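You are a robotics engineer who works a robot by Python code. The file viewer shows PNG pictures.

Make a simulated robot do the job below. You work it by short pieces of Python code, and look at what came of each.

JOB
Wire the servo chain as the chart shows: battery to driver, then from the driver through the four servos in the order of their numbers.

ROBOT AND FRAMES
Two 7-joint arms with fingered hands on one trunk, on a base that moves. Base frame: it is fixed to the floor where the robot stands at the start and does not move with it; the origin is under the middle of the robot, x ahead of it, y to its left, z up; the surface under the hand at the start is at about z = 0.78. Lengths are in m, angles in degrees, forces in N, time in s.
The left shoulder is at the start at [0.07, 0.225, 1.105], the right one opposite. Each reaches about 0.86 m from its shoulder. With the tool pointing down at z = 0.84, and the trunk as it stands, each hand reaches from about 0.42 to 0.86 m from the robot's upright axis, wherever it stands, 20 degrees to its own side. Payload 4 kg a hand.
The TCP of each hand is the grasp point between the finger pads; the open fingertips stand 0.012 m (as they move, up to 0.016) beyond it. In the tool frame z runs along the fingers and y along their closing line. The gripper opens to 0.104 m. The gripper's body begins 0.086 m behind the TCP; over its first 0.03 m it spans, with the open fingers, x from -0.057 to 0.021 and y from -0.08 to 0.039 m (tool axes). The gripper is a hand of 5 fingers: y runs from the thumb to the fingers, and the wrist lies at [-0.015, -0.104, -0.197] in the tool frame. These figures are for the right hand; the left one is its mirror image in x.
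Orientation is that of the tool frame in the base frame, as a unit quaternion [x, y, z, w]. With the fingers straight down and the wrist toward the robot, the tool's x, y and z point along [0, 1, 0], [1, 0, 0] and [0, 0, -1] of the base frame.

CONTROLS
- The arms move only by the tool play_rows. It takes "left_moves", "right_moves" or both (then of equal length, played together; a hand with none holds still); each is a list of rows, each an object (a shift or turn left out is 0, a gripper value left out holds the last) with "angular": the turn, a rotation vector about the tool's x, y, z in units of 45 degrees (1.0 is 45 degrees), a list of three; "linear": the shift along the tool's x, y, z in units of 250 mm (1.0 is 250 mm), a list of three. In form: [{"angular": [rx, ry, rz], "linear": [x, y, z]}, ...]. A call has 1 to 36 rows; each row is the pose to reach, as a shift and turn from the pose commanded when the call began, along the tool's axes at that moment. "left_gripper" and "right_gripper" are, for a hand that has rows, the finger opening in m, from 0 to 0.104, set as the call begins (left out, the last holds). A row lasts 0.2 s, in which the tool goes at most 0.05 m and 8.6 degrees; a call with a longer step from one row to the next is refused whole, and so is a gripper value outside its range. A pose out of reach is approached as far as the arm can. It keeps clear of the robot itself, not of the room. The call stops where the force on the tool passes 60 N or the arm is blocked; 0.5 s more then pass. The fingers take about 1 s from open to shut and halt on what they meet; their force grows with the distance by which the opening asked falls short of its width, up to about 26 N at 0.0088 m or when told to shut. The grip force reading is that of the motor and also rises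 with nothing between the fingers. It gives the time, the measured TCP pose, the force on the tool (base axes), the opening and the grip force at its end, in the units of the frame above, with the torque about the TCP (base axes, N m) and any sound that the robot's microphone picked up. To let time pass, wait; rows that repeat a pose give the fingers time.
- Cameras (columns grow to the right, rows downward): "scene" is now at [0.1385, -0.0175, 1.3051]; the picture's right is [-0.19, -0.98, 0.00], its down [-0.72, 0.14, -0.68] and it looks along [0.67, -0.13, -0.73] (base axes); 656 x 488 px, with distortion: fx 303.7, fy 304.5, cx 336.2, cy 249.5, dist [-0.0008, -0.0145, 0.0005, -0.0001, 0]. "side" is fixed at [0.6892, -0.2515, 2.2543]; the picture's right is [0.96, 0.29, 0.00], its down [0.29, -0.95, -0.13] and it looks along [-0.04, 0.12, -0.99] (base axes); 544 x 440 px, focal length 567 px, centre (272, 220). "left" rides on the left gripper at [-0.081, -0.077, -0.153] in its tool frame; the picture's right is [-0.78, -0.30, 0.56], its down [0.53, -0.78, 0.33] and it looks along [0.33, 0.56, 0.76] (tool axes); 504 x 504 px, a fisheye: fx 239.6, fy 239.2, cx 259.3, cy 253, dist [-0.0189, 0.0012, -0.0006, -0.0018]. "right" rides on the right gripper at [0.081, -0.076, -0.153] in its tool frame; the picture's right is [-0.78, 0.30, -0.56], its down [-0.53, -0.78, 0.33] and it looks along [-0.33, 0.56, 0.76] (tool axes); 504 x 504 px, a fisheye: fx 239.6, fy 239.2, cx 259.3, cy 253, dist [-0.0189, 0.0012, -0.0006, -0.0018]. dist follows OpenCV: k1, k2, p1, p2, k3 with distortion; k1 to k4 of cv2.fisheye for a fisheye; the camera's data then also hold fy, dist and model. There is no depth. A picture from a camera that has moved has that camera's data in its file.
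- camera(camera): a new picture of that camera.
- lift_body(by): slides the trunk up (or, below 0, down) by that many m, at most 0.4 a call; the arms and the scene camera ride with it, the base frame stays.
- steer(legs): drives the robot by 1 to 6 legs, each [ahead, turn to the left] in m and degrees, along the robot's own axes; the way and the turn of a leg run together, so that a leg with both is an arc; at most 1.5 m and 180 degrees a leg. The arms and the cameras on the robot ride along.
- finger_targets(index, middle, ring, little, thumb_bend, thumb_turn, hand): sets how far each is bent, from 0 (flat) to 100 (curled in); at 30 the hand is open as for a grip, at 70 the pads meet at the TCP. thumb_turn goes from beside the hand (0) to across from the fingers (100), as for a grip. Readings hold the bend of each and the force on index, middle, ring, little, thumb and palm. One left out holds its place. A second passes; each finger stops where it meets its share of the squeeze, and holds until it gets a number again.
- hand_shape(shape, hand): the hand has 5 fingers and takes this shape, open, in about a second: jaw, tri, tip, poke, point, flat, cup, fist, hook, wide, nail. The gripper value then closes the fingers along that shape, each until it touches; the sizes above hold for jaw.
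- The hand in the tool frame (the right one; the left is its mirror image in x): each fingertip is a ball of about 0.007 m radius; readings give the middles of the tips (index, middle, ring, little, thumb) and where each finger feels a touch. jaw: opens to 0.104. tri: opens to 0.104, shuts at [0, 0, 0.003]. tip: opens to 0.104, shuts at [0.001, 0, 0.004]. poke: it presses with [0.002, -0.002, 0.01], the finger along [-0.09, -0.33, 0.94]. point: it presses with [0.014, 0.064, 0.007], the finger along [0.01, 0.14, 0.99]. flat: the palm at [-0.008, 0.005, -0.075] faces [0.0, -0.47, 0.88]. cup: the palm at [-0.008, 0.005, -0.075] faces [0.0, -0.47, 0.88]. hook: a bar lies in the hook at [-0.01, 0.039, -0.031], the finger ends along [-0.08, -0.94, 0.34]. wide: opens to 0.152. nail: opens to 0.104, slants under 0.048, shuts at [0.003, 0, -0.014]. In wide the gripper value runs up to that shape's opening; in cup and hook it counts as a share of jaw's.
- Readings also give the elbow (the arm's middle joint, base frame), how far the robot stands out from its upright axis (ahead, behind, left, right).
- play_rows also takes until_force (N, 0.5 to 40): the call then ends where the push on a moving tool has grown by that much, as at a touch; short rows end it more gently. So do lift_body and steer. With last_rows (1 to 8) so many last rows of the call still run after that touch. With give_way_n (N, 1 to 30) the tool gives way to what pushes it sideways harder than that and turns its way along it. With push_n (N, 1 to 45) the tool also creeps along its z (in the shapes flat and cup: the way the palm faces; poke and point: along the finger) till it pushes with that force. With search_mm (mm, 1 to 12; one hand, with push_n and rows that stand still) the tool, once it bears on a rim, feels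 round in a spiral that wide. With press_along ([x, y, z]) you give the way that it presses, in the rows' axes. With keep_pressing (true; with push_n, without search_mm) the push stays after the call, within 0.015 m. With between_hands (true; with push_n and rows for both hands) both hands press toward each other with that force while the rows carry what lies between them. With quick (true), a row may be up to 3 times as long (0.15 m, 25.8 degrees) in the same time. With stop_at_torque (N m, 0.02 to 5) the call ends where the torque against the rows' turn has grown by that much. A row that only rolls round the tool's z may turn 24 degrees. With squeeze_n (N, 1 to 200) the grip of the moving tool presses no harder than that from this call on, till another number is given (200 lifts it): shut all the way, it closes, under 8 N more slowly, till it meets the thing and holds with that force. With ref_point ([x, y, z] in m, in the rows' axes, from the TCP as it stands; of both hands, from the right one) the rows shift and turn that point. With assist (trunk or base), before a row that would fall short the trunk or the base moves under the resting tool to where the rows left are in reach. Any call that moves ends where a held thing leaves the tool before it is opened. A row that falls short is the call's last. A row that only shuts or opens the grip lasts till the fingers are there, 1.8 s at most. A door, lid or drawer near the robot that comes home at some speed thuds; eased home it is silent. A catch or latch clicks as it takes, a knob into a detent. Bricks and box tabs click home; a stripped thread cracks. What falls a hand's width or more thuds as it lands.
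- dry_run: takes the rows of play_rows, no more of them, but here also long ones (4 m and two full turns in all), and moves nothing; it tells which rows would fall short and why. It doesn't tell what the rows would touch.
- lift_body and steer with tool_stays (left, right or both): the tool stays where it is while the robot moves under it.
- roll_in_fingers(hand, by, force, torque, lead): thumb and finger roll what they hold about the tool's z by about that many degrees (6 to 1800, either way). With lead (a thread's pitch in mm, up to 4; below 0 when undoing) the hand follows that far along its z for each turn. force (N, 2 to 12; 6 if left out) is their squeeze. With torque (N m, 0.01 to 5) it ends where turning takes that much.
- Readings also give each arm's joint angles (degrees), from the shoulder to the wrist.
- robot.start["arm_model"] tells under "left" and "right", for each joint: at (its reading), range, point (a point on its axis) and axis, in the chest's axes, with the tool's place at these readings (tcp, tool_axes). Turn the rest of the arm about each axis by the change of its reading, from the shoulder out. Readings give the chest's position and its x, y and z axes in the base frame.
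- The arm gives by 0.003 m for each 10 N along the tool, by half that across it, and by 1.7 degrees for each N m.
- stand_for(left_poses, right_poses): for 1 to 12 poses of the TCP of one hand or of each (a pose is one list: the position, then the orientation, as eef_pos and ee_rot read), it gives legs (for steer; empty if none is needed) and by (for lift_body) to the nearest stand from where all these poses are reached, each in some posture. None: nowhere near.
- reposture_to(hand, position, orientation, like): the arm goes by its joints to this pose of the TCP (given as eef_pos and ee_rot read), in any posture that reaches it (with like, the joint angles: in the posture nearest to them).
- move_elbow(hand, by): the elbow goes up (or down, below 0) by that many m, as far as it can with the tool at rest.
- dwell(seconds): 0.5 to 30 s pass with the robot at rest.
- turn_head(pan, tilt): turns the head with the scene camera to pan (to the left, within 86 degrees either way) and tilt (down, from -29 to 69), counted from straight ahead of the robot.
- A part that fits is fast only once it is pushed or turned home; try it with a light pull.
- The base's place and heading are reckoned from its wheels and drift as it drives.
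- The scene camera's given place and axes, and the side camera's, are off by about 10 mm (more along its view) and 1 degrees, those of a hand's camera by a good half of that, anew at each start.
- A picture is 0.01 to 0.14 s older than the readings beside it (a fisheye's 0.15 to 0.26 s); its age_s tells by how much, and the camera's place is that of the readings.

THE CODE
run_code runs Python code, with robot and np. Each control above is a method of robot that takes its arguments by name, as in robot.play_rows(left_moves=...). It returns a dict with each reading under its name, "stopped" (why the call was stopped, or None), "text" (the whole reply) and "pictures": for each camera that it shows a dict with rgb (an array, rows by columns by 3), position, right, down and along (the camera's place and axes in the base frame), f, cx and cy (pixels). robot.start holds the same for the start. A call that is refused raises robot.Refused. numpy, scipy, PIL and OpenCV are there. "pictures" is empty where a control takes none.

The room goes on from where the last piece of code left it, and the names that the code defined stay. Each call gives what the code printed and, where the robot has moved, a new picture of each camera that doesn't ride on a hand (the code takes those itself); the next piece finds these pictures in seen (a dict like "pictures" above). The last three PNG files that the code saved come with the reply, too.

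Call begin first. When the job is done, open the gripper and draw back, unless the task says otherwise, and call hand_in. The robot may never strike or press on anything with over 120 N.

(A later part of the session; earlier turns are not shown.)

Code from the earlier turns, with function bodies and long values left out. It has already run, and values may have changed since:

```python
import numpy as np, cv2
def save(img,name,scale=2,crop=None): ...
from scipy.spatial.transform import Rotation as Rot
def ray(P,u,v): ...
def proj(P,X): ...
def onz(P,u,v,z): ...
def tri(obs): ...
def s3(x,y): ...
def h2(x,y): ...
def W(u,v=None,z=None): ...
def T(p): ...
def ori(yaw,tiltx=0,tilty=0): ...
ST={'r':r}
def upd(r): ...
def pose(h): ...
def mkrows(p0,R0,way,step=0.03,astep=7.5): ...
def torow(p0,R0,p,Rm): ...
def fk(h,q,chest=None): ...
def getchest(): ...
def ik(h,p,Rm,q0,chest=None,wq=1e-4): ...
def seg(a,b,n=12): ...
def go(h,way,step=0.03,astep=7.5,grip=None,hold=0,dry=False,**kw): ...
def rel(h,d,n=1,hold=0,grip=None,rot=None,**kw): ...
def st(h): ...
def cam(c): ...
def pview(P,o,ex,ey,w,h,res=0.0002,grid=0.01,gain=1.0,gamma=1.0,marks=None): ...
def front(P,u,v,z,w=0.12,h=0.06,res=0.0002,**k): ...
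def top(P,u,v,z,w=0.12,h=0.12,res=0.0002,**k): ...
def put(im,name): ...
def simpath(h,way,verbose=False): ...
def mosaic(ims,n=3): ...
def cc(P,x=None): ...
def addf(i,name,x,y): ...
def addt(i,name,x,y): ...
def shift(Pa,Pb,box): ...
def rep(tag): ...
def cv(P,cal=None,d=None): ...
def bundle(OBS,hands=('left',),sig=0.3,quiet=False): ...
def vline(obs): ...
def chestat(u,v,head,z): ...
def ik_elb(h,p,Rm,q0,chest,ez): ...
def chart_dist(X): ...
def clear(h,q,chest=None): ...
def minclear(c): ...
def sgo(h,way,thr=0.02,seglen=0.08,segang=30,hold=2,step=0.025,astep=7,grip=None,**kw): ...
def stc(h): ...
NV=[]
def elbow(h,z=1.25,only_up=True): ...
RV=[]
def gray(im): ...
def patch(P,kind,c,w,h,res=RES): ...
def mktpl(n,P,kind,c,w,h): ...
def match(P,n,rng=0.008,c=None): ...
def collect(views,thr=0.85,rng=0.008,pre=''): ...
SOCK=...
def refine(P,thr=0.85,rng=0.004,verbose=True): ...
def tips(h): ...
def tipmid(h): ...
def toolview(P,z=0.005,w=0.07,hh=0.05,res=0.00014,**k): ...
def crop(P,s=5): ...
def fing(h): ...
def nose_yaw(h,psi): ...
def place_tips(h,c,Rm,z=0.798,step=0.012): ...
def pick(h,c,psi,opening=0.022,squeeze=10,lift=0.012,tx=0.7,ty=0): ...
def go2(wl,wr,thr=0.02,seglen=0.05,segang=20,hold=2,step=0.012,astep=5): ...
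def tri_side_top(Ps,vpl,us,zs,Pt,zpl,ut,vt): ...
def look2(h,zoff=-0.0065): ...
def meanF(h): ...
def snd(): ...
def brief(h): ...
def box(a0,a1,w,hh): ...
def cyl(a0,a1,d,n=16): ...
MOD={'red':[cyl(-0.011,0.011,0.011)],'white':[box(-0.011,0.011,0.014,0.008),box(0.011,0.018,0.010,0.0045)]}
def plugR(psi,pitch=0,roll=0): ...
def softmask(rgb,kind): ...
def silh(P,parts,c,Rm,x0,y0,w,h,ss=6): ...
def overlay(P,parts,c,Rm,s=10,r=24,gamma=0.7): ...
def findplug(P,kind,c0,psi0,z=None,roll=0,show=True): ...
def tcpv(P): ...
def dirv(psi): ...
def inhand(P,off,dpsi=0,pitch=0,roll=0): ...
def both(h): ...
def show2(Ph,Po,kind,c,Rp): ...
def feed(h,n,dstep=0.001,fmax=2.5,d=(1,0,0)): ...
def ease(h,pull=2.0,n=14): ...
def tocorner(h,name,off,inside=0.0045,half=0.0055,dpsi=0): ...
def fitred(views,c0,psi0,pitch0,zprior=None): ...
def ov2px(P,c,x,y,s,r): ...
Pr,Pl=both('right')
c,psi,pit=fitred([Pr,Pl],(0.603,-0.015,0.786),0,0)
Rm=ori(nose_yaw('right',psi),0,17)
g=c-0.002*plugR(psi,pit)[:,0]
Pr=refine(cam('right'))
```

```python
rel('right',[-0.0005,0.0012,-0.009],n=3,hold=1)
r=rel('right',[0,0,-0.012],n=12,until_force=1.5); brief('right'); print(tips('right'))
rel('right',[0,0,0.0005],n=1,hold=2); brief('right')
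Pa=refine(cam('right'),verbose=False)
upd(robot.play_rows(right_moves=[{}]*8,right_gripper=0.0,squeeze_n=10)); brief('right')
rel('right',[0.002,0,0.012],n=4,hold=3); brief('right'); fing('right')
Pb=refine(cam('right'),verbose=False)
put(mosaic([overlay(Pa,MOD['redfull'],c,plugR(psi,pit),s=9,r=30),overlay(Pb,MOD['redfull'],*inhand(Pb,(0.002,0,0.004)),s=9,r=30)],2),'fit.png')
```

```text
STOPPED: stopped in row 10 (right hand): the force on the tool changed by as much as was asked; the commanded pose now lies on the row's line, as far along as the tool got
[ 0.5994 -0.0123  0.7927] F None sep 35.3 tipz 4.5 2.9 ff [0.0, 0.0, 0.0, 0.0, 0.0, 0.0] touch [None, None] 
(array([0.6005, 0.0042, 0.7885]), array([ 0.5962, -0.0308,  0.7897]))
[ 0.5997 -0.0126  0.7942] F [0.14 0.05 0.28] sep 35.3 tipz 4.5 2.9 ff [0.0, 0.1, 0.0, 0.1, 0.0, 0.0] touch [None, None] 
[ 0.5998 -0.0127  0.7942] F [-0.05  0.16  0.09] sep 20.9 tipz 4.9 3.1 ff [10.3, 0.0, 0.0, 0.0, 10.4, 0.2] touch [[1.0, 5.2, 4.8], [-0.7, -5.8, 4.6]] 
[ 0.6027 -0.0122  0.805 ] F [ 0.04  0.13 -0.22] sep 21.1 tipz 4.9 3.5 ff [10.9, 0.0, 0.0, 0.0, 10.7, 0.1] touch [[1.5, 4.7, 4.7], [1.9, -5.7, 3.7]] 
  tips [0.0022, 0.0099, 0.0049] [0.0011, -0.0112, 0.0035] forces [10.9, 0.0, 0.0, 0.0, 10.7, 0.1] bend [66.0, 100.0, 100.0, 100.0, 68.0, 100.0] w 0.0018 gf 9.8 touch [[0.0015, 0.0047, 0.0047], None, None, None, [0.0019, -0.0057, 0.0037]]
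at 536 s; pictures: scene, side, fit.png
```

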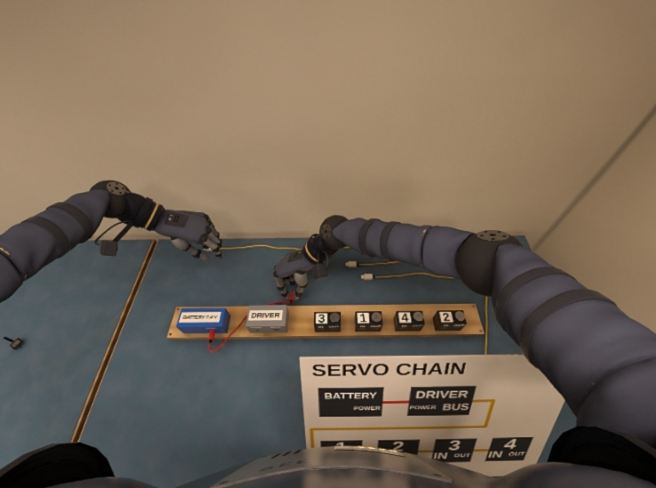

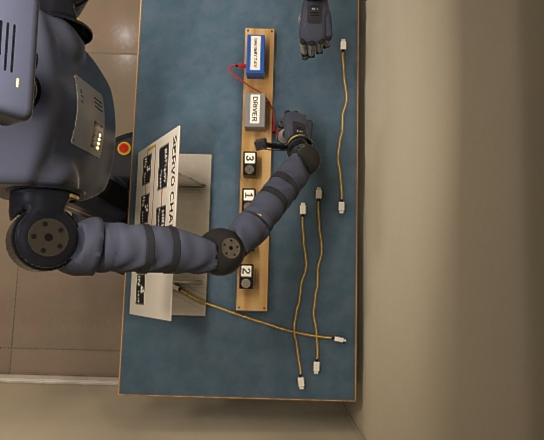

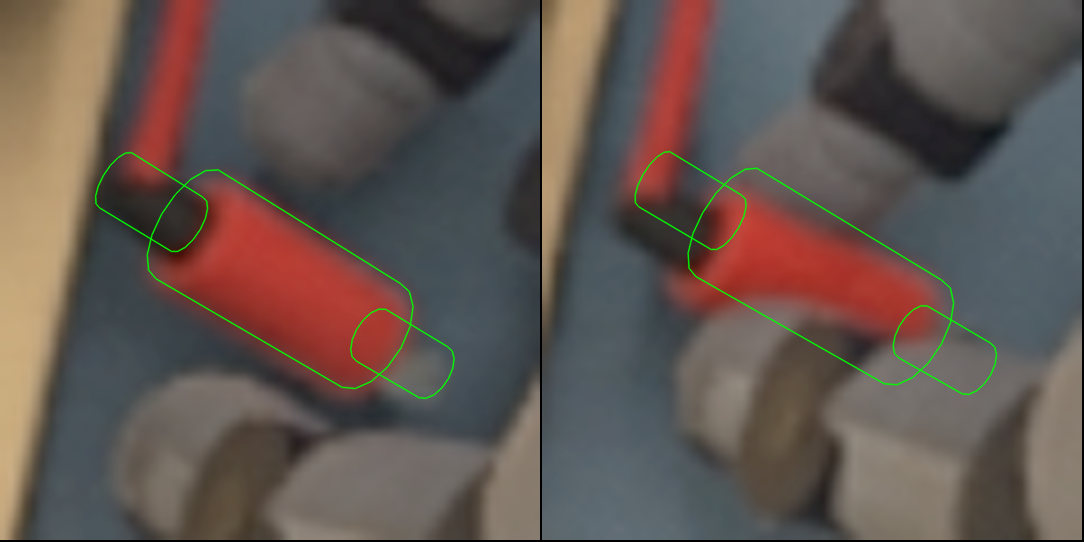

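```python
sgo('left',(W(0.58,0.27,0.92),ori(-80)))
ok=sgo('right',[(W(0.595,0.01,0.87),ori(85,0,8)),(W(0.56,0.06,0.915),ori(90))],step=0.008,astep=3); brief('right')
elbow('right',1.27); stc('right')
ok=ok and sgo('right',[(W(0.50,0.085,0.92),ori(90)),(W(0.455,0.10,0.90),ori(90))],step=0.008,astep=3,hold=3); brief('right'); stc('right')
Pr,Pl=both('right'); save(Pr['rgb'],'r.png',2)
```

```text
[0.5592 0.0601 0.9144] F [ 0.17 -0.01 -0.13] sep 20.6 tipz 5.4 3.4 ff [9.9, 0.0, 0.0, 0.0, 10.2, 0.0] touch [[1.0, 3.6, 4.2], [-1.8, -7.2, 4.4]] 
right t 544.5 uvz [0.5593 0.0605 0.9146] yaw 90.2 zax [ 0.  0. -1.] F [ 1.  -0.5 -0.4] w 0.0 gf 9.5 q [87.0, -2.0, -120.0, 81.0, 100.0, -23.0, -11.0] elb [ 0.529 -0.308  1.268]
    {'up': (0.176, 0.237), 'fore': (0.159, 0.205), 'wrist': (0.154, 0.202), 'cam': (0.078, 0.313)}
[0.4554 0.099  0.9   ] F [0.11 0.26 0.09] sep 20.8 tipz 5.4 3.5 ff [10.9, 0.1, 0.1, 0.0, 11.1, 0.0] touch [[0.9, 4.2, 4.6], [0.6, -7.1, 4.8]] 
right t 548.9 uvz [0.4554 0.099  0.9   ] yaw 90.1 zax [-0.002 -0.002 -1.   ] F [-0.4  0.  -0.6] w 0.0005 gf 10.0 q [65.0, -2.0, -102.0, 91.0, 57.0, -44.0, 13.0] elb [ 0.5   -0.307  1.159]
    {'up': (0.093, 0.268), 'fore': (0.067, 0.278), 'wrist': (0.071, 0.305), 'cam': (0.058, 0.416)}
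at 550 s; pictures: scene, side, r.png
```

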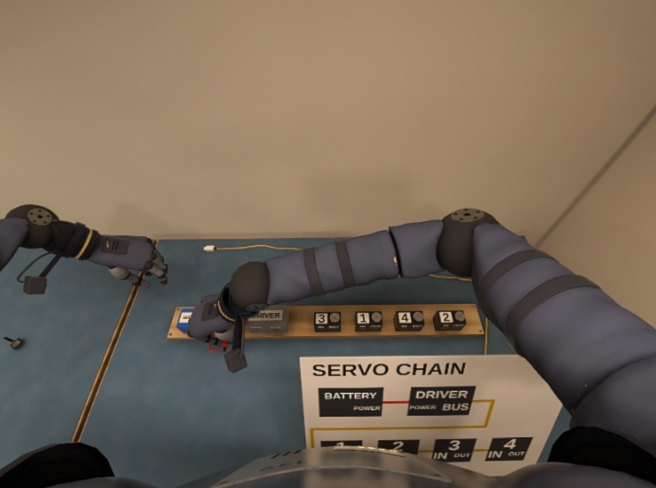

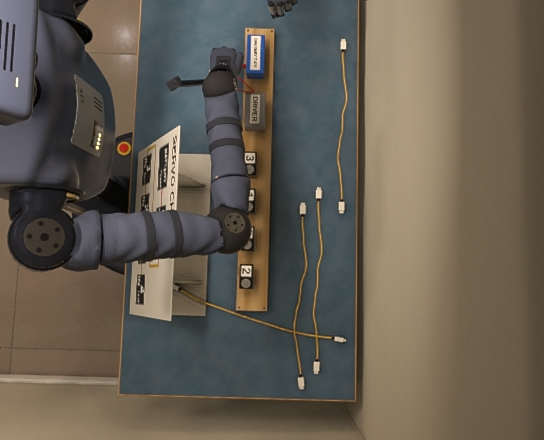

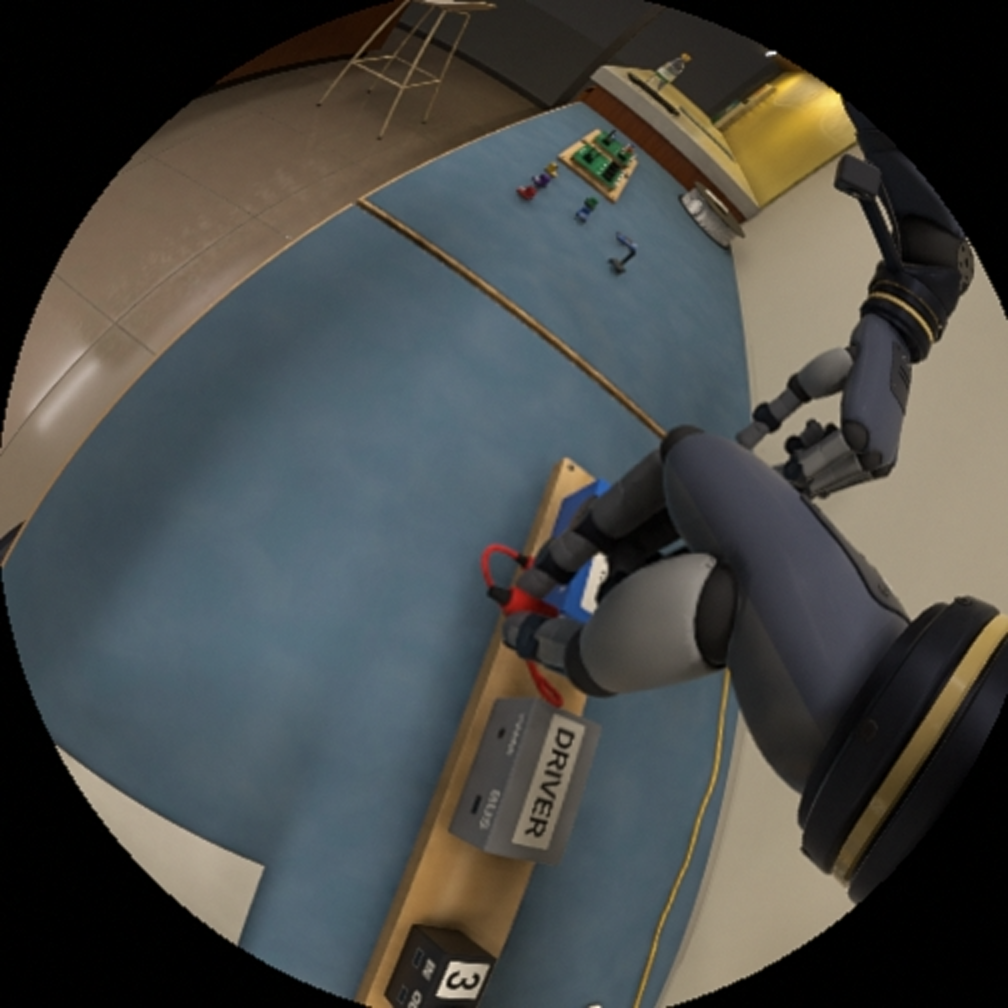

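```python
elbow('right',1.25)
ok=sgo('right',[(W(0.455,0.075,1.0),ori(90)),(W(0.455,0.065,1.02),ori(90))],step=0.008,astep=3,hold=3); brief('right'); stc('right')
sgo('left',(W(0.56,0.27,0.92),ori(-90,-35,0)),hold=3); stc('left')
Pl=refine(cam('left')); save(Pl['rgb'],'l.png',2)
```

```text
[0.4532 0.0672 1.0214] F [-0.12 -0.07 -0.06] sep 20.8 tipz 5.4 3.5 ff [10.7, 0.0, 0.0, 0.0, 10.9, 0.0] touch [[0.7, 4.3, 5.2], [0.3, -6.9, 5.0]] 
right t 556.5 uvz [0.4532 0.0672 1.0214] yaw 89.7 zax [-0.003 -0.004 -1.   ] F [-0.1  0.3 -0.3] w 0.0005 gf 10.0 q [86.0, 3.0, -101.0, 107.0, 69.0, -46.0, 23.0] elb [ 0.536 -0.337  1.27 ]
    {'up': (0.177, 0.236), 'fore': (0.146, 0.246), 'wrist': (0.109, 0.31), 'cam': (0.104, 0.421)}
left t 558.9 uvz [0.5627 0.2708 0.9206] yaw -89.7 zax [ 0.004 -0.577 -0.816] F [ 0.3 -0.7 -0.5] w 0.0173 gf 0.0 q [42.0, 61.0, -65.0, 52.0, 152.0, -93.0, -121.0] elb [0.318 0.386 1.173]
    {'up': (0.297, 0.454), 'fore': (0.427, 0.204), 'wrist': (0.408, 0.201), 'cam': (0.463, 0.312)}
refine ['bA', 'bB'] [ 0.3  0.1 -0.3 -0.2  0.9 -0.7] res 0.11
at 559 s; pictures: scene, side, l.png
```

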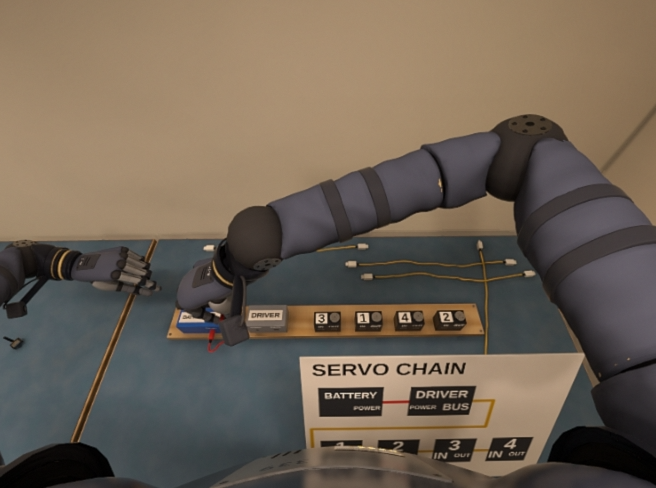

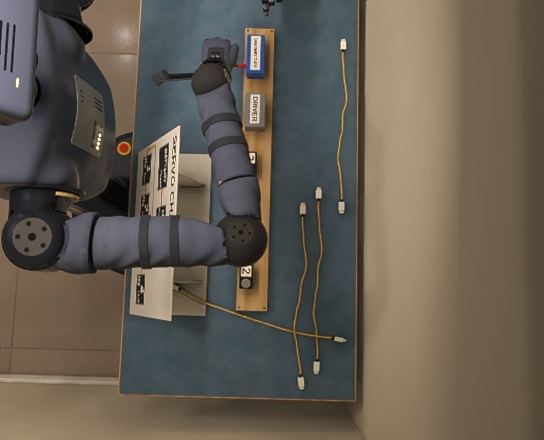

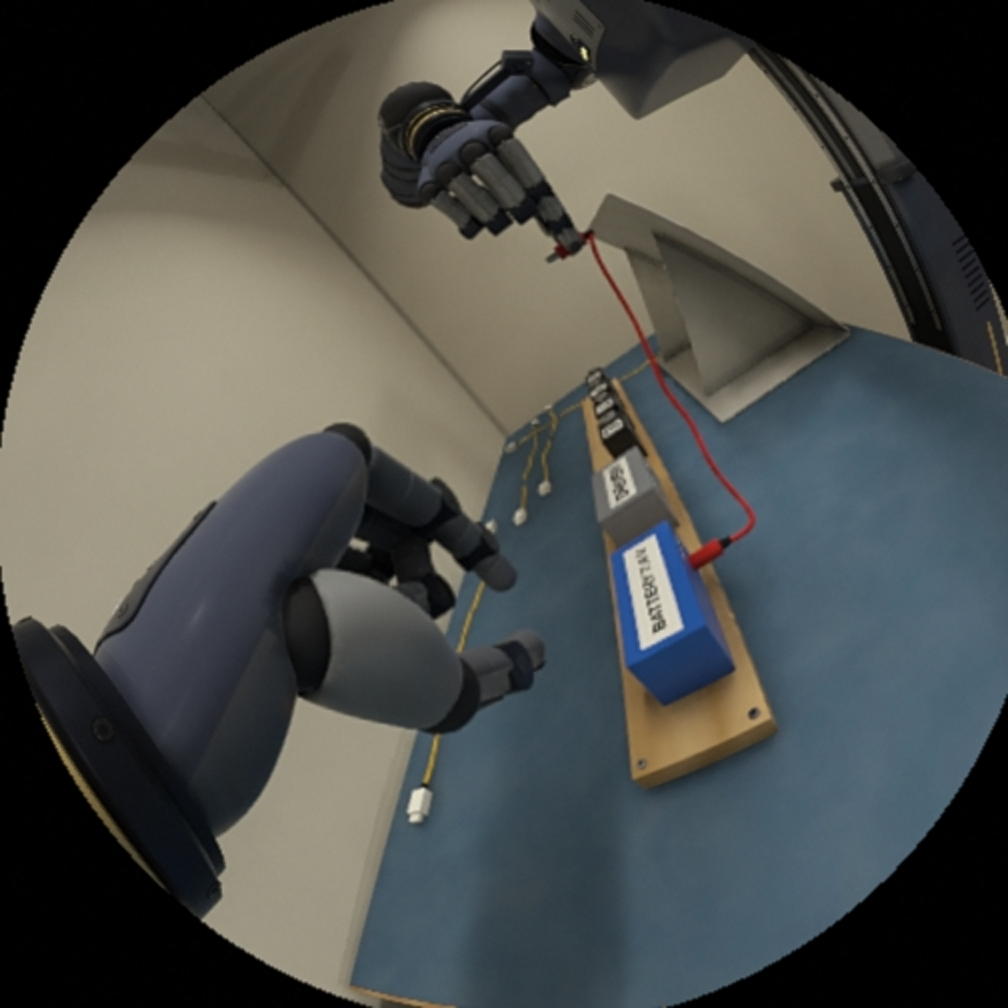

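```python
ok=sgo('right',[(W(0.435,0.085,0.93),ori(90)),(W(0.435,0.085,0.86),ori(90)),(W(0.47,0.06,0.835),ori(90))],step=0.008,astep=3,hold=3); brief('right'); stc('right')
sgo('left',(W(0.55,0.17,0.875),ori(-90,-28,0)),hold=3); stc('left')
Pr,Pl=both('right'); save(Pl['rgb'],'l.png',2)
c,Rp=inhand(Pr,(0.0005,-0.002,0.0045)); print(c); show2(Pr,Pl,'redfull',c,Rp)
put(pview(Pl,c+[0.005,0,0.0],(1,0,0),(0,0,-1),0.066,0.04,0.0001,gamma=0.55),'f.png')
```

```text
[0.4714 0.0593 0.8349] F [ 0.28 -0.12 -0.04] sep 20.8 tipz 5.4 3.5 ff [10.7, 0.0, 0.1, 0.1, 10.7, 0.0] touch [[1.4, 4.0, 4.9], [-0.2, -7.1, 4.1]] 
right t 567.5 uvz [0.4714 0.0593 0.8349] yaw 90.0 zax [ 0.005  0.005 -1.   ] F [0.7 0.3 0.7] w 0.0006 gf 10.1 q [68.0, 1.0, -114.0, 88.0, 56.0, -30.0, 15.0] elb [ 0.507 -0.327  1.16 ]
    {'up': (0.098, 0.264), 'fore': (0.061, 0.274), 'wrist': (0.059, 0.291), 'cam': (0.028, 0.402)}
left t 569.9 uvz [0.5497 0.1702 0.8735] yaw -90.1 zax [-0.006 -0.471 -0.882] F [-0.   0.3  0.3] w 0.0173 gf 0.1 q [32.0, 60.0, -59.0, 74.0, 141.0, -71.0, -112.0] elb [0.297 0.382 1.148]
    {'up': (0.294, 0.475), 'fore': (0.393, 0.214), 'wrist': (0.317, 0.211), 'cam': (0.359, 0.323)}
[0.4707 0.0572 0.8297]
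at 570 s; pictures: scene, side, l.png, fit.png, f.png
```

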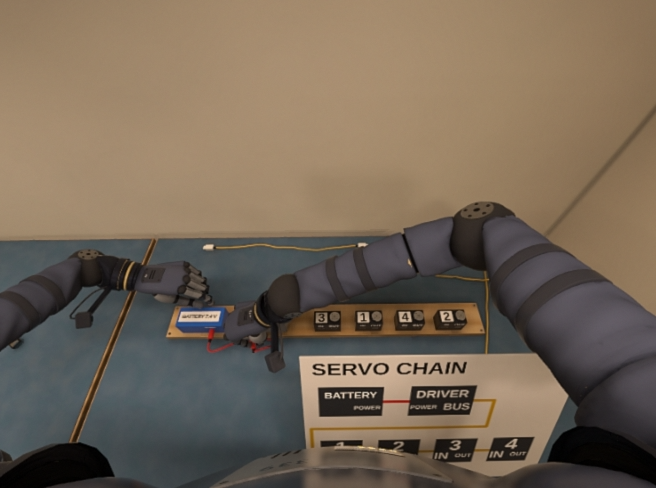

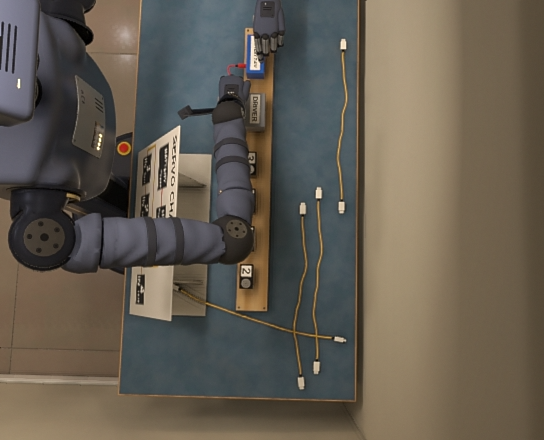

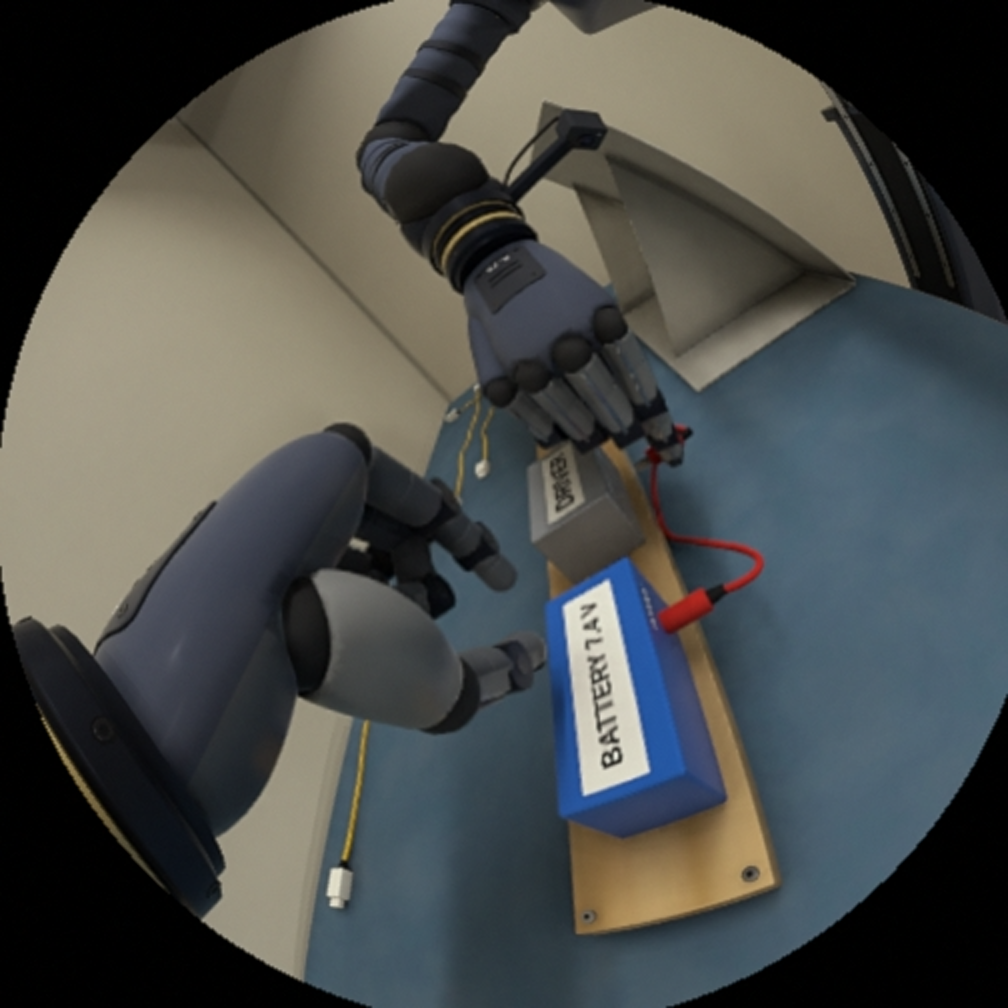

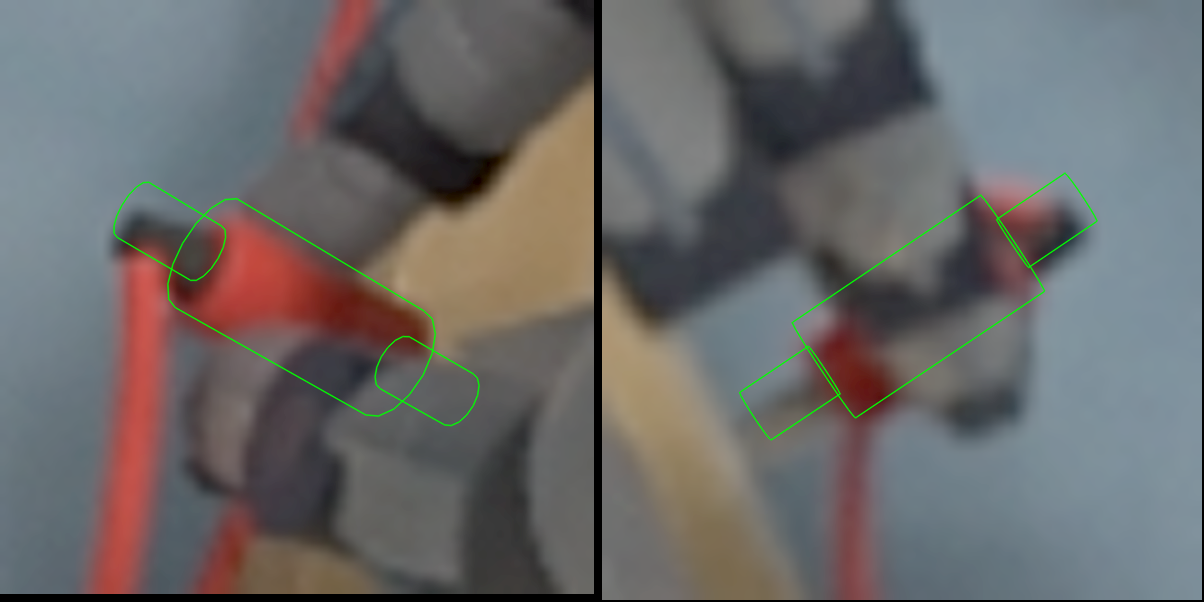

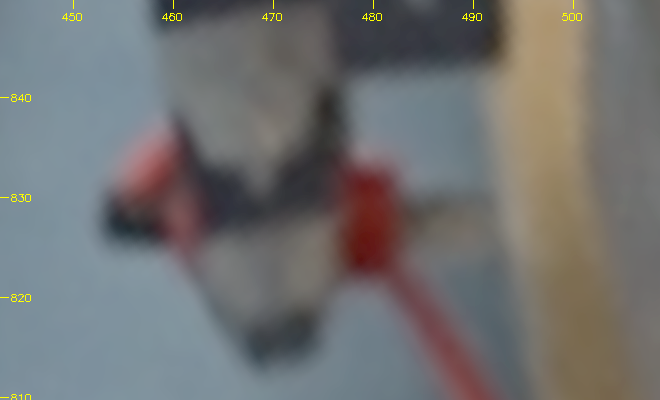

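```python
IH=dict(off=(0.001,-0.0022,0.0058),dpsi=4,pitch=-2)
c,Rp=inhand(Pr,**IH); print(c,c+0.019*Rp[:,0]); show2(Pr,Pl,'redfull',c,Rp)
put(mosaic([top(Pr,c[0]+0.002,c[1],c[2],0.04,0.05,0.0001,gamma=0.6),top(Pr,0.47,0.06,0.80,0.2,0.16,0.0003,gamma=0.7)],2),'t.png')
```

```text
[0.4712 0.057  0.8284] [0.4901 0.0584 0.8278]
at 570 s; pictures: fit.png, t.png
```

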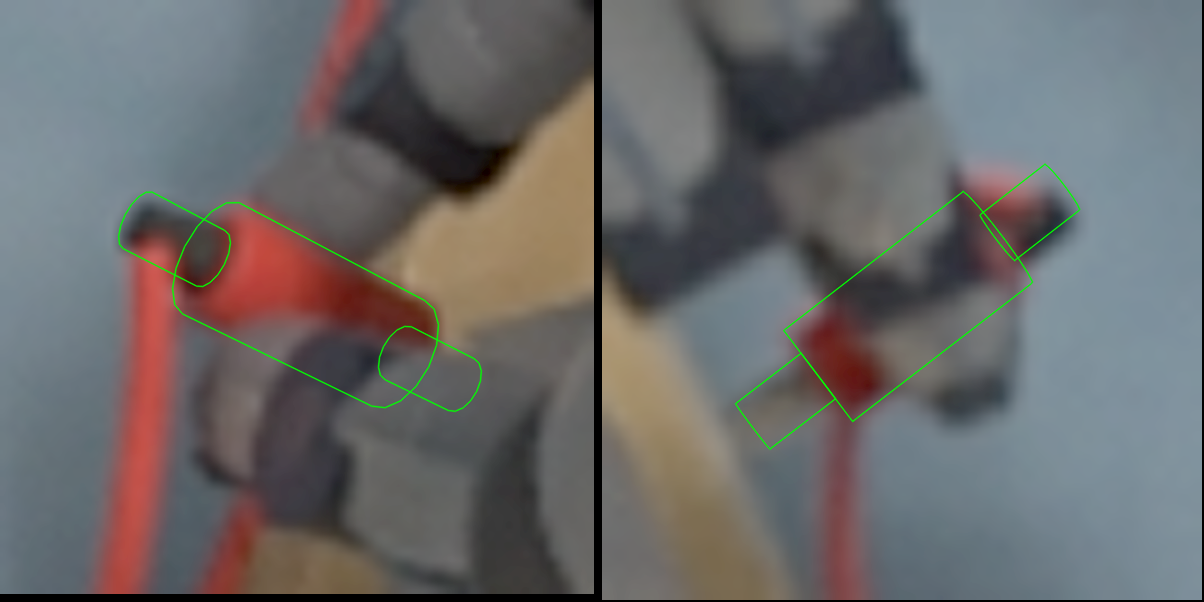

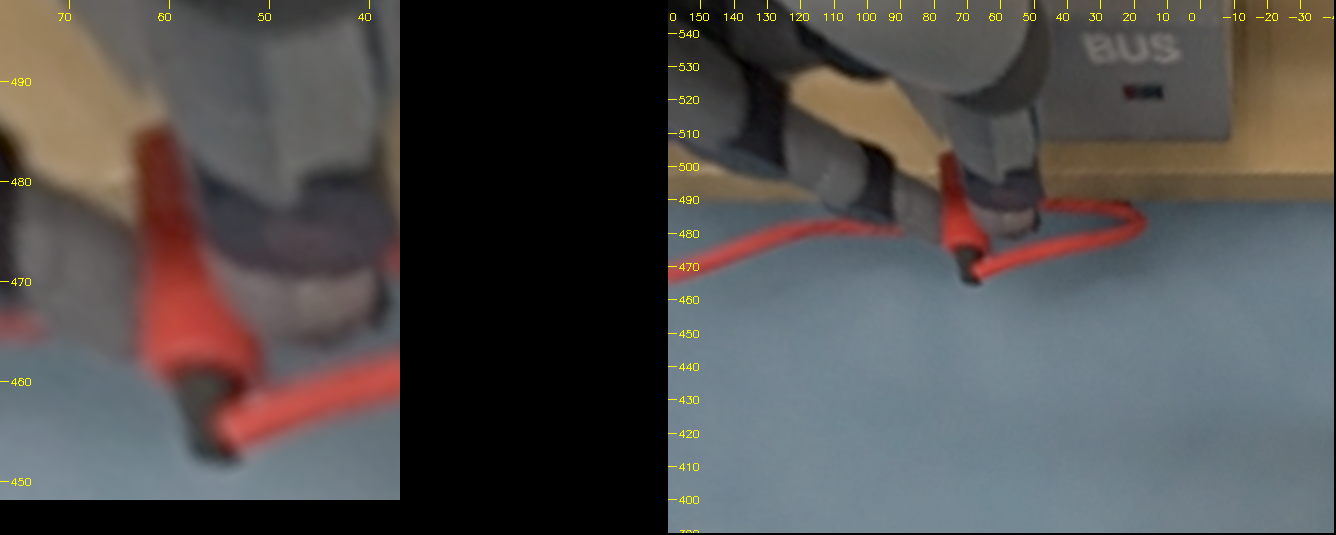

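```python
IH=dict(off=(0.001,-0.0019,0.0058),dpsi=2.5,pitch=-2)
def align(h,IH,sock,nose=0.019,gap=0.003,tol=0.0005,turn=True,n=4):
    for k in range(n):
        P=refine(cam(h),verbose=False); c,Rp=inhand(P,**IH); tip=c+nose*Rp[:,0]
        rv=np.degrees(Rot.from_matrix(Rp.T).as_rotvec()) if turn else np.zeros(3)
        if len(MODK)==0 or MODK[0]=='red': rv[0]=0
        if np.linalg.norm(rv)<0.7: rv=rv*0
        p=T(tcpv(P)[0]); tip2=p+Rot.from_rotvec(np.radians(rv)).apply(tip-p)
        e=sock-[gap,0,0]-tip2
        if np.abs(e[1:]).max()<tol and abs(e[0])<0.001 and not rv.any(): break
        r=rel(h,e,n=max(1,int(np.linalg.norm(e)/0.004),int(np.linalg.norm(rv)/2)),hold=3,rot=rv)
        if r['stopped'] or np.linalg.norm(meanF(h))>2: brief(h); break
    print('nose',tip,'err',(e*1000).round(1),'turn',rv.round(1)); return P
MODK=['red']
Pr=align('right',IH,SOCK['drv']); brief('right'); stc('right')
Pr,Pl=both('right'); c,Rp=inhand(Pr,**IH); show2(Pr,Pl,'redfull',c,Rp)
put(pview(Pl,SOCK['drv']+[-0.015,0,0.0],(1,0,0),(0,0,-1),0.066,0.04,0.0001,gamma=0.55),'f.png')
```

```text
nose [0.5067 0.0584 0.8168] err [-0.3 -0.4  0.5] turn [0. 0. 0.]
[0.4864 0.06   0.8238] F [-0.    0.02  0.2 ] sep 20.8 tipz 5.4 3.5 ff [10.7, 0.0, 0.0, 0.0, 10.8, 0.0] touch [[0.2, 4.1, 4.7], [-0.6, -6.9, 4.5]] 
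right t 572.3 uvz [0.4864 0.06   0.8238] yaw 87.2 zax [ 0.041  0.002 -0.999] F [-0.3 -0.6 -0.6] w 0.0006 gf 10.3 q [65.0, 1.0, -113.0, 86.0, 51.0, -31.0, 18.0] elb [ 0.498 -0.329  1.149]
    {'up': (0.085, 0.27), 'fore': (0.063, 0.28), 'wrist': (0.064, 0.281), 'cam': (0.041, 0.397)}
at 572 s; pictures: scene, side, fit.png, f.png
```

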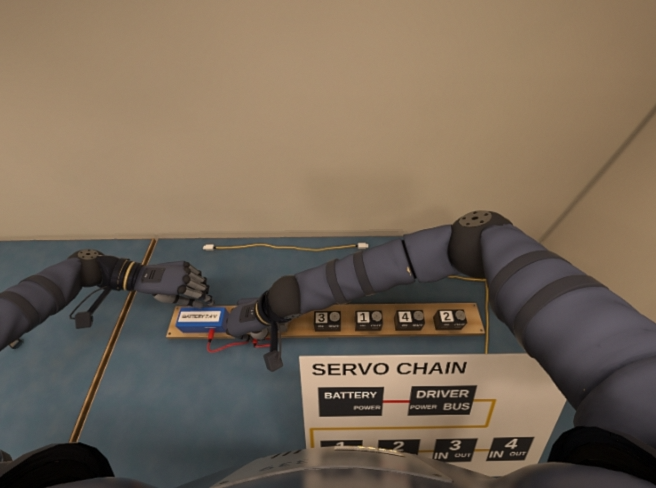

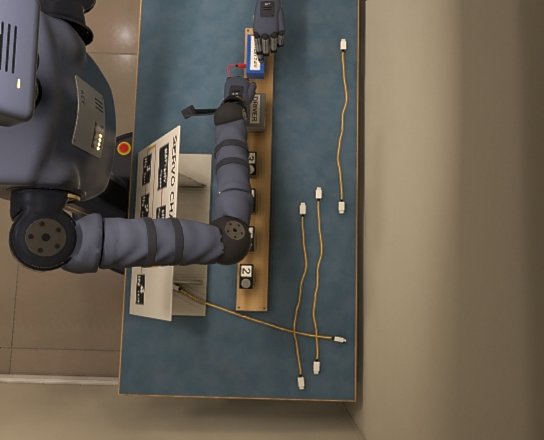

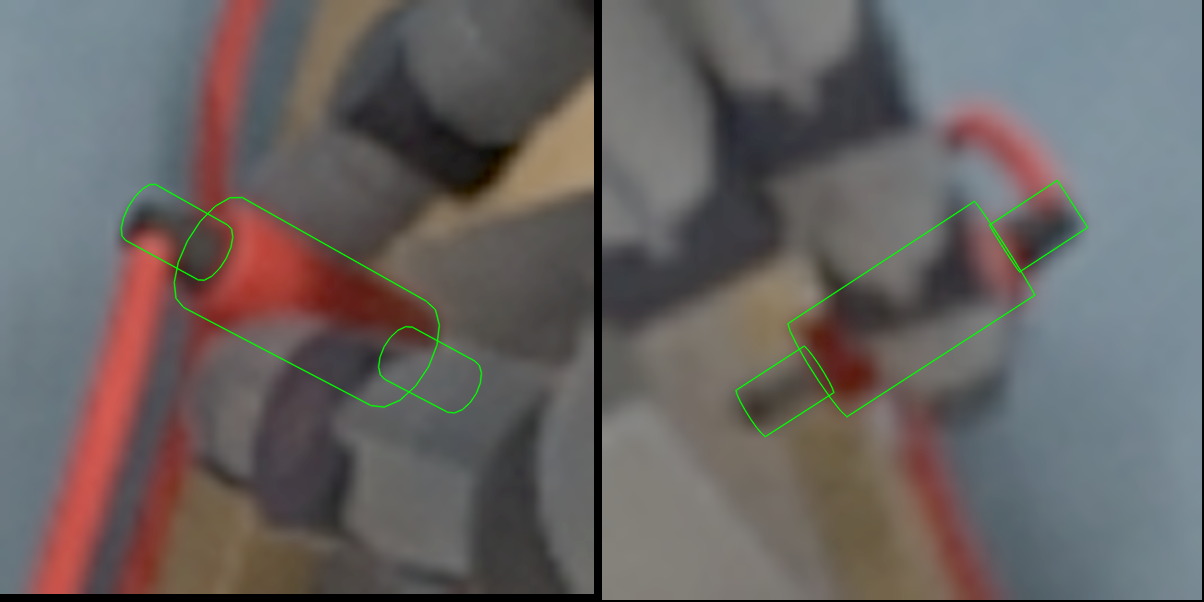

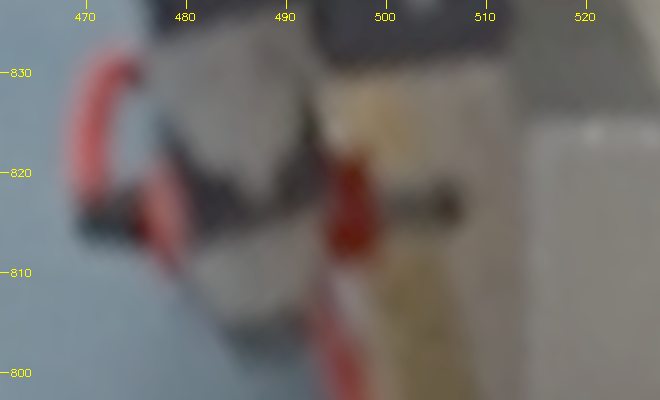

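```python
def feed(h,n,dstep=0.001,fmax=2.5,d=(1,0,0),comply=0.00015,quiet=False):
    F=np.zeros(3); log=[]
    for i in range(n):
        dd=np.array(d,float)*dstep
        for j in (1,2):
            if abs(F[j])>0.8: dd[j]+=np.clip(F[j]*comply,-0.0004,0.0004)
        r=rel(h,dd,n=1,hold=3); F=meanF(h); s=snd()
        if F is None: F=T(r[h+'_ft_force'])
        log.append('%.1f:(%.1f %.1f %.1f)'%(T(pose(h)[0])[0]*1000,*F))
        if r['stopped'] or np.linalg.norm(F)>fmax or s: break
    print(' '.join(log)); brief(h); return bool(s)
rel('right',[0,0,0.0007],n=1,hold=1)
feed('right',8,fmax=3.5)
Pr,Pl=both('right'); c,Rp=inhand(Pr,**IH); print(c+0.019*Rp[:,0]); show2(Pr,Pl,'redfull',c,Rp)
put(pview(Pl,SOCK['drv']+[-0.015,0,0.0],(1,0,0),(0,0,-1),0.066,0.04,0.0001,gamma=0.55),'f.png')
```

```text
486.8:(-0.4 0.1 0.3) 489.1:(-0.0 0.1 -0.2) 488.8:(-0.7 -0.2 -0.5) 490.8:(-1.8 0.4 -0.5) 491.2:(-2.2 -0.4 -0.1) 491.5:(-3.5 -0.3 -0.4)
[0.4915 0.0614 0.8246] F [-3.49 -0.32 -0.43] sep 20.8 tipz 5.4 3.5 ff [10.8, 0.0, 0.0, 0.0, 11.2, 0.0] touch [[1.3, 3.9, 4.9], [1.2, -6.3, 4.8]] 
[0.5113 0.0583 0.8181]
at 578 s; pictures: scene, side, fit.png, f.png
```

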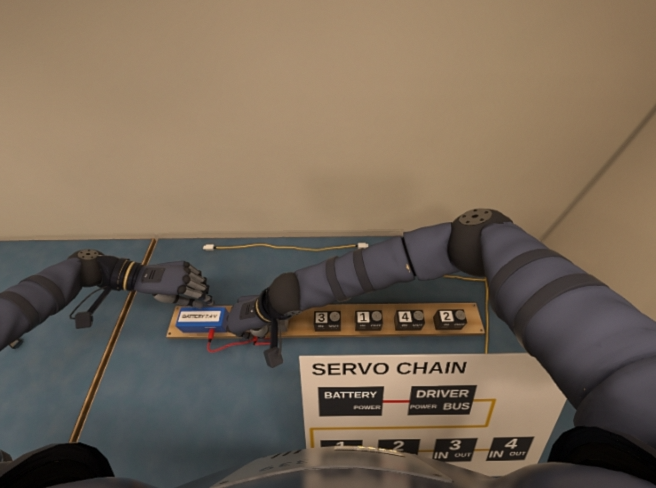

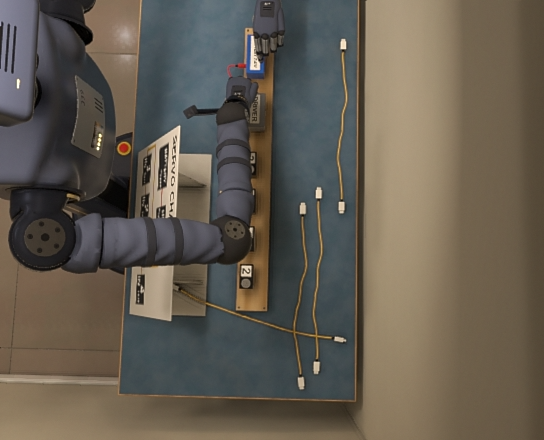

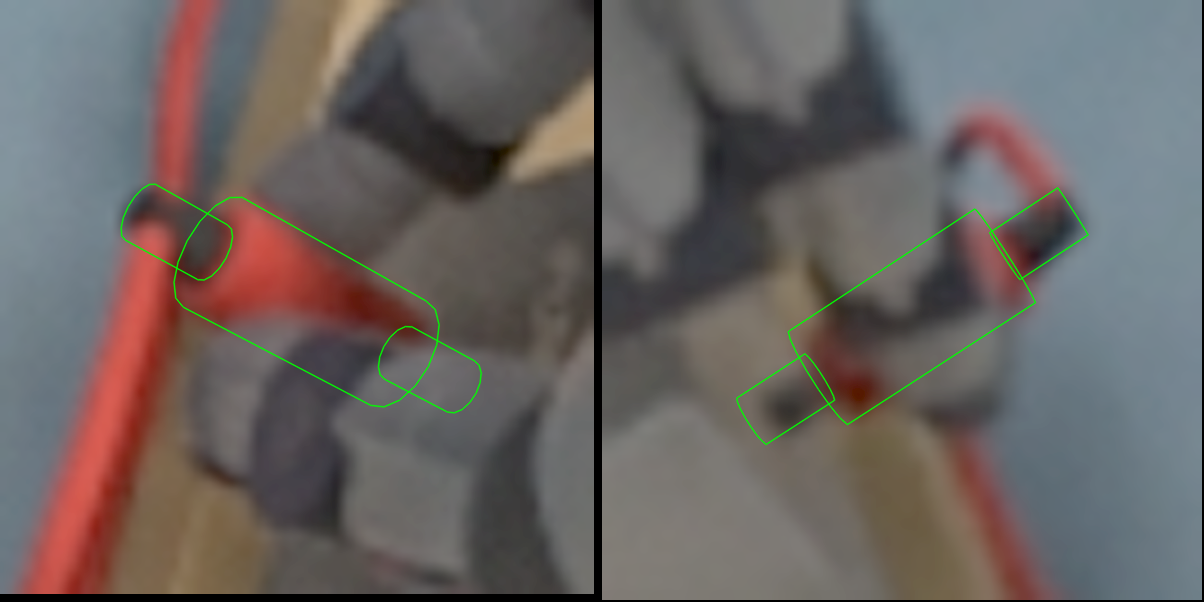

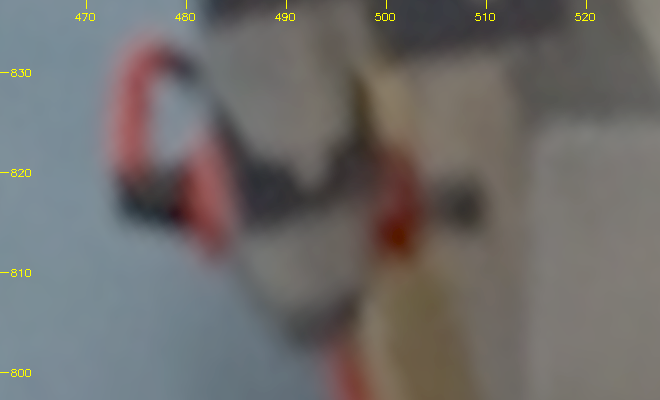

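```python
ok=feed('right',16,fmax=11)
Pr,Pl=both('right'); c,Rp=inhand(Pr,**IH); print(c+0.019*Rp[:,0])
put(pview(Pl,SOCK['drv']+[-0.015,0,0.0],(1,0,0),(0,0,-1),0.066,0.04,0.0001,gamma=0.55),'f.png')
```

```text
492.0:(-4.2 -0.1 -0.6) 492.8:(-4.7 0.4 -0.5) 492.8:(-4.9 0.1 -0.2) 493.3:(-5.8 -0.4 -0.3) 494.5:(-7.1 -0.8 -0.1) 494.7:(-7.2 -0.5 0.0) 493.7:(-8.5 -0.5 -0.4) 494.1:(-9.5 -0.3 -0.6) 494.1:(-10.0 -0.7 -0.8) 495.8:(-11.7 -1.0 -0.7)
[0.4958 0.0604 0.8256] F [-11.71  -0.96  -0.68] sep 19.5 tipz 4.9 4.3 ff [10.7, 0.0, 0.1, 0.0, 12.0, 0.0] touch [[1.5, 3.1, 4.4], [0.4, -7.0, 4.1]] 
[0.5155 0.0589 0.8192]
at 587 s; pictures: scene, side, f.png
```

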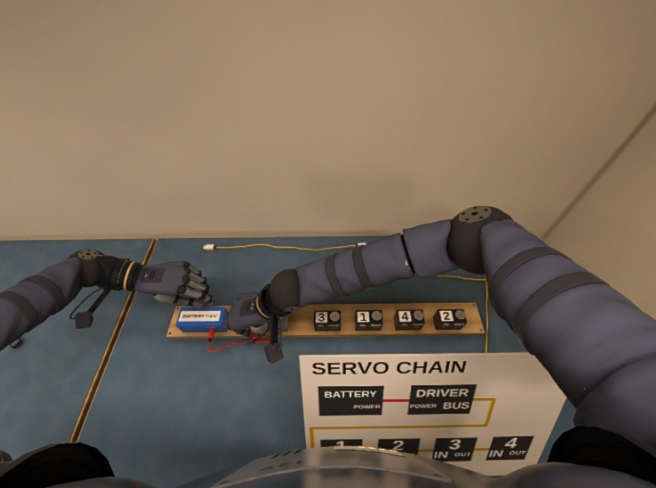

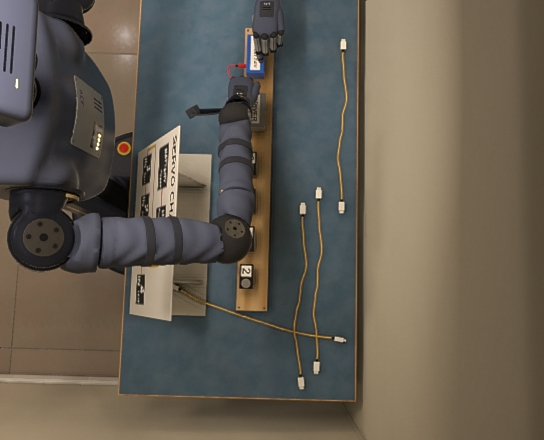

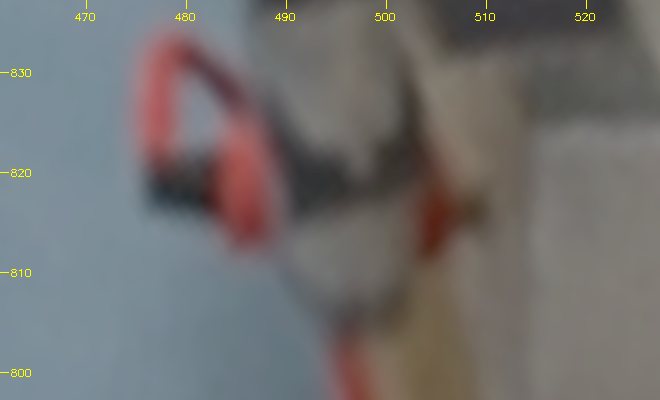

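```python
for i in range(3):
    rel('right',[0,-0.0003,-0.0008],n=1,hold=3); brief('right')
    if snd(): break
Pr,Pl=both('right'); c,Rp=inhand(Pr,**IH); print(c,c+0.019*Rp[:,0])
put(mosaic([pview(Pl,SOCK['drv']+[-0.015,0,0.0],(1,0,0),(0,0,-1),0.06,0.04,0.0001,gamma=0.55),top(Pr,0.495,0.058,0.817,0.04,0.05,0.0001,gamma=0.6)],2),'f.png')
```

```text
[0.498  0.0612 0.8249] F [-7.97 -1.23 -0.16] sep 19.6 tipz 5.2 4.3 ff [11.0, 0.1, 0.0, 0.0, 12.1, 0.0] touch [[1.0, 2.7, 5.7], [-0.3, -7.8, 4.9]] ['heard: snap']
[0.4996 0.0584 0.8179] [0.5186 0.0583 0.8179]
at 588 s; pictures: scene, side, f.png
```

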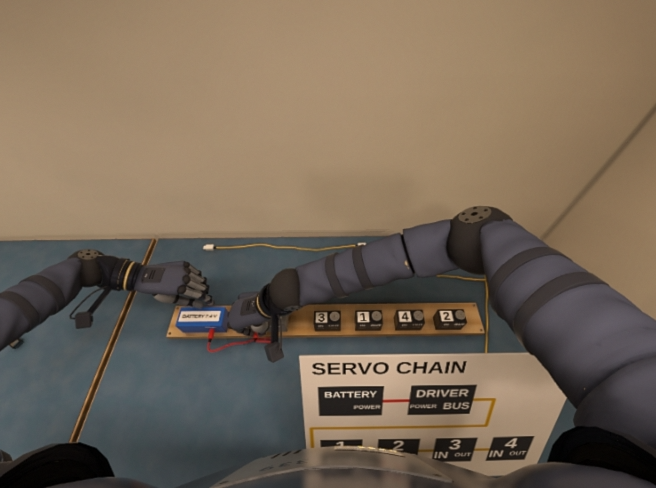

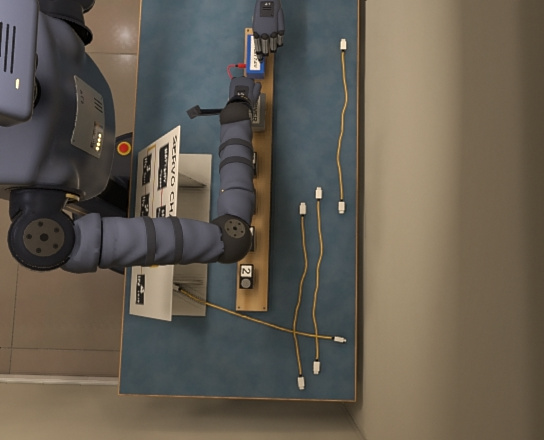

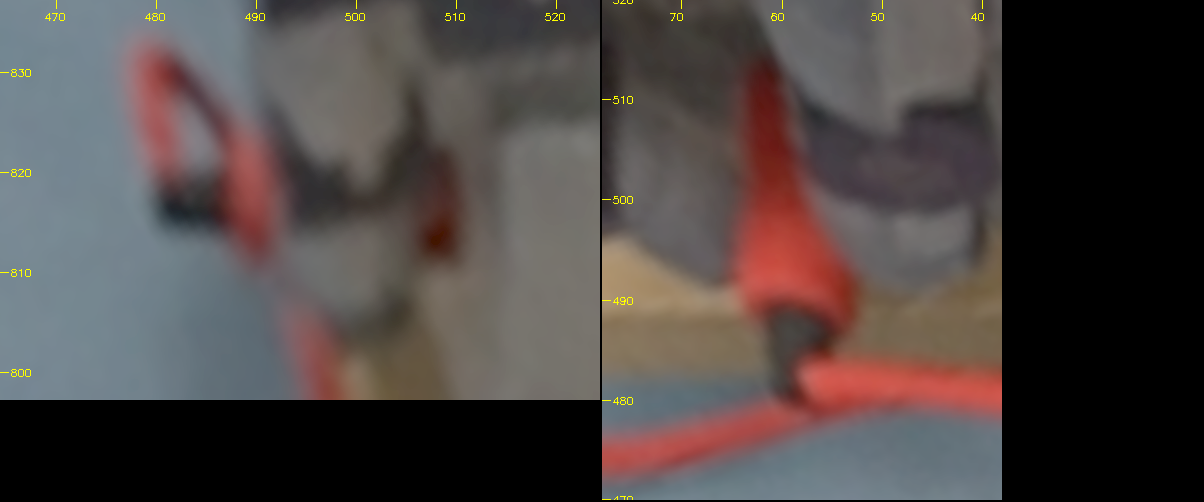

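```python
ease('right')
upd(robot.play_rows(right_moves=[{}]*4,right_gripper=0.018)); brief('right')
rel('right',[-0.004,0,0.035],n=5,hold=1)
sgo('right',[(W(0.53,0.04,0.89),ori(90)),(W(0.56,-0.03,0.91),ori(90))],hold=3); stc('right')
sgo('left',(W(0.53,0.10,0.88),ori(-90,0,25)),hold=3)
Pl,Pr=both('left'); save(Pl['rgb'],'l.png',2)
put(top(Pl,0.48,0.08,0.8173,0.2,0.10,0.0002,gamma=0.7),'t.png')
```

```text
[0.4969 0.0593 0.8244] F [2.24 1.33 0.62] sep 19.9 tipz 4.8 2.6 ff [11.4, 0.1, 0.0, 0.0, 10.0, 0.1] touch [[0.3, 4.3, 4.8], [-1.2, -6.5, 4.1]] 
[0.4972 0.0594 0.8243] F [1.15 0.37 0.43] sep 19.5 tipz 4.8 3.3 ff [10.8, 0.1, 0.1, 0.0, 10.6, 0.0] touch [[1.0, 3.9, 4.6], [-1.2, -6.9, 3.7]] 
[0.4979 0.0581 0.8229] F [0.36 0.   0.29] sep 32.7 tipz 4.2 3.1 ff [0.1, 0.0, 0.0, 0.0, 0.0, 0.1] touch [None, None] 
right t 599.6 uvz [ 0.5592 -0.0297  0.9087] yaw 90.2 zax [-0.004  0.003 -1.   ] F [-0.4  0.7 -0.4] w 0.0192 gf 0.0 q [80.0, 16.0, -111.0, 94.0, 87.0, -30.0, -13.0] elb [ 0.524 -0.416  1.232]
    {'up': (0.15, 0.247), 'fore': (0.156, 0.204), 'wrist': (0.146, 0.201), 'cam': (0.066, 0.312)}
at 602 s; pictures: scene, side, l.png, t.png
```

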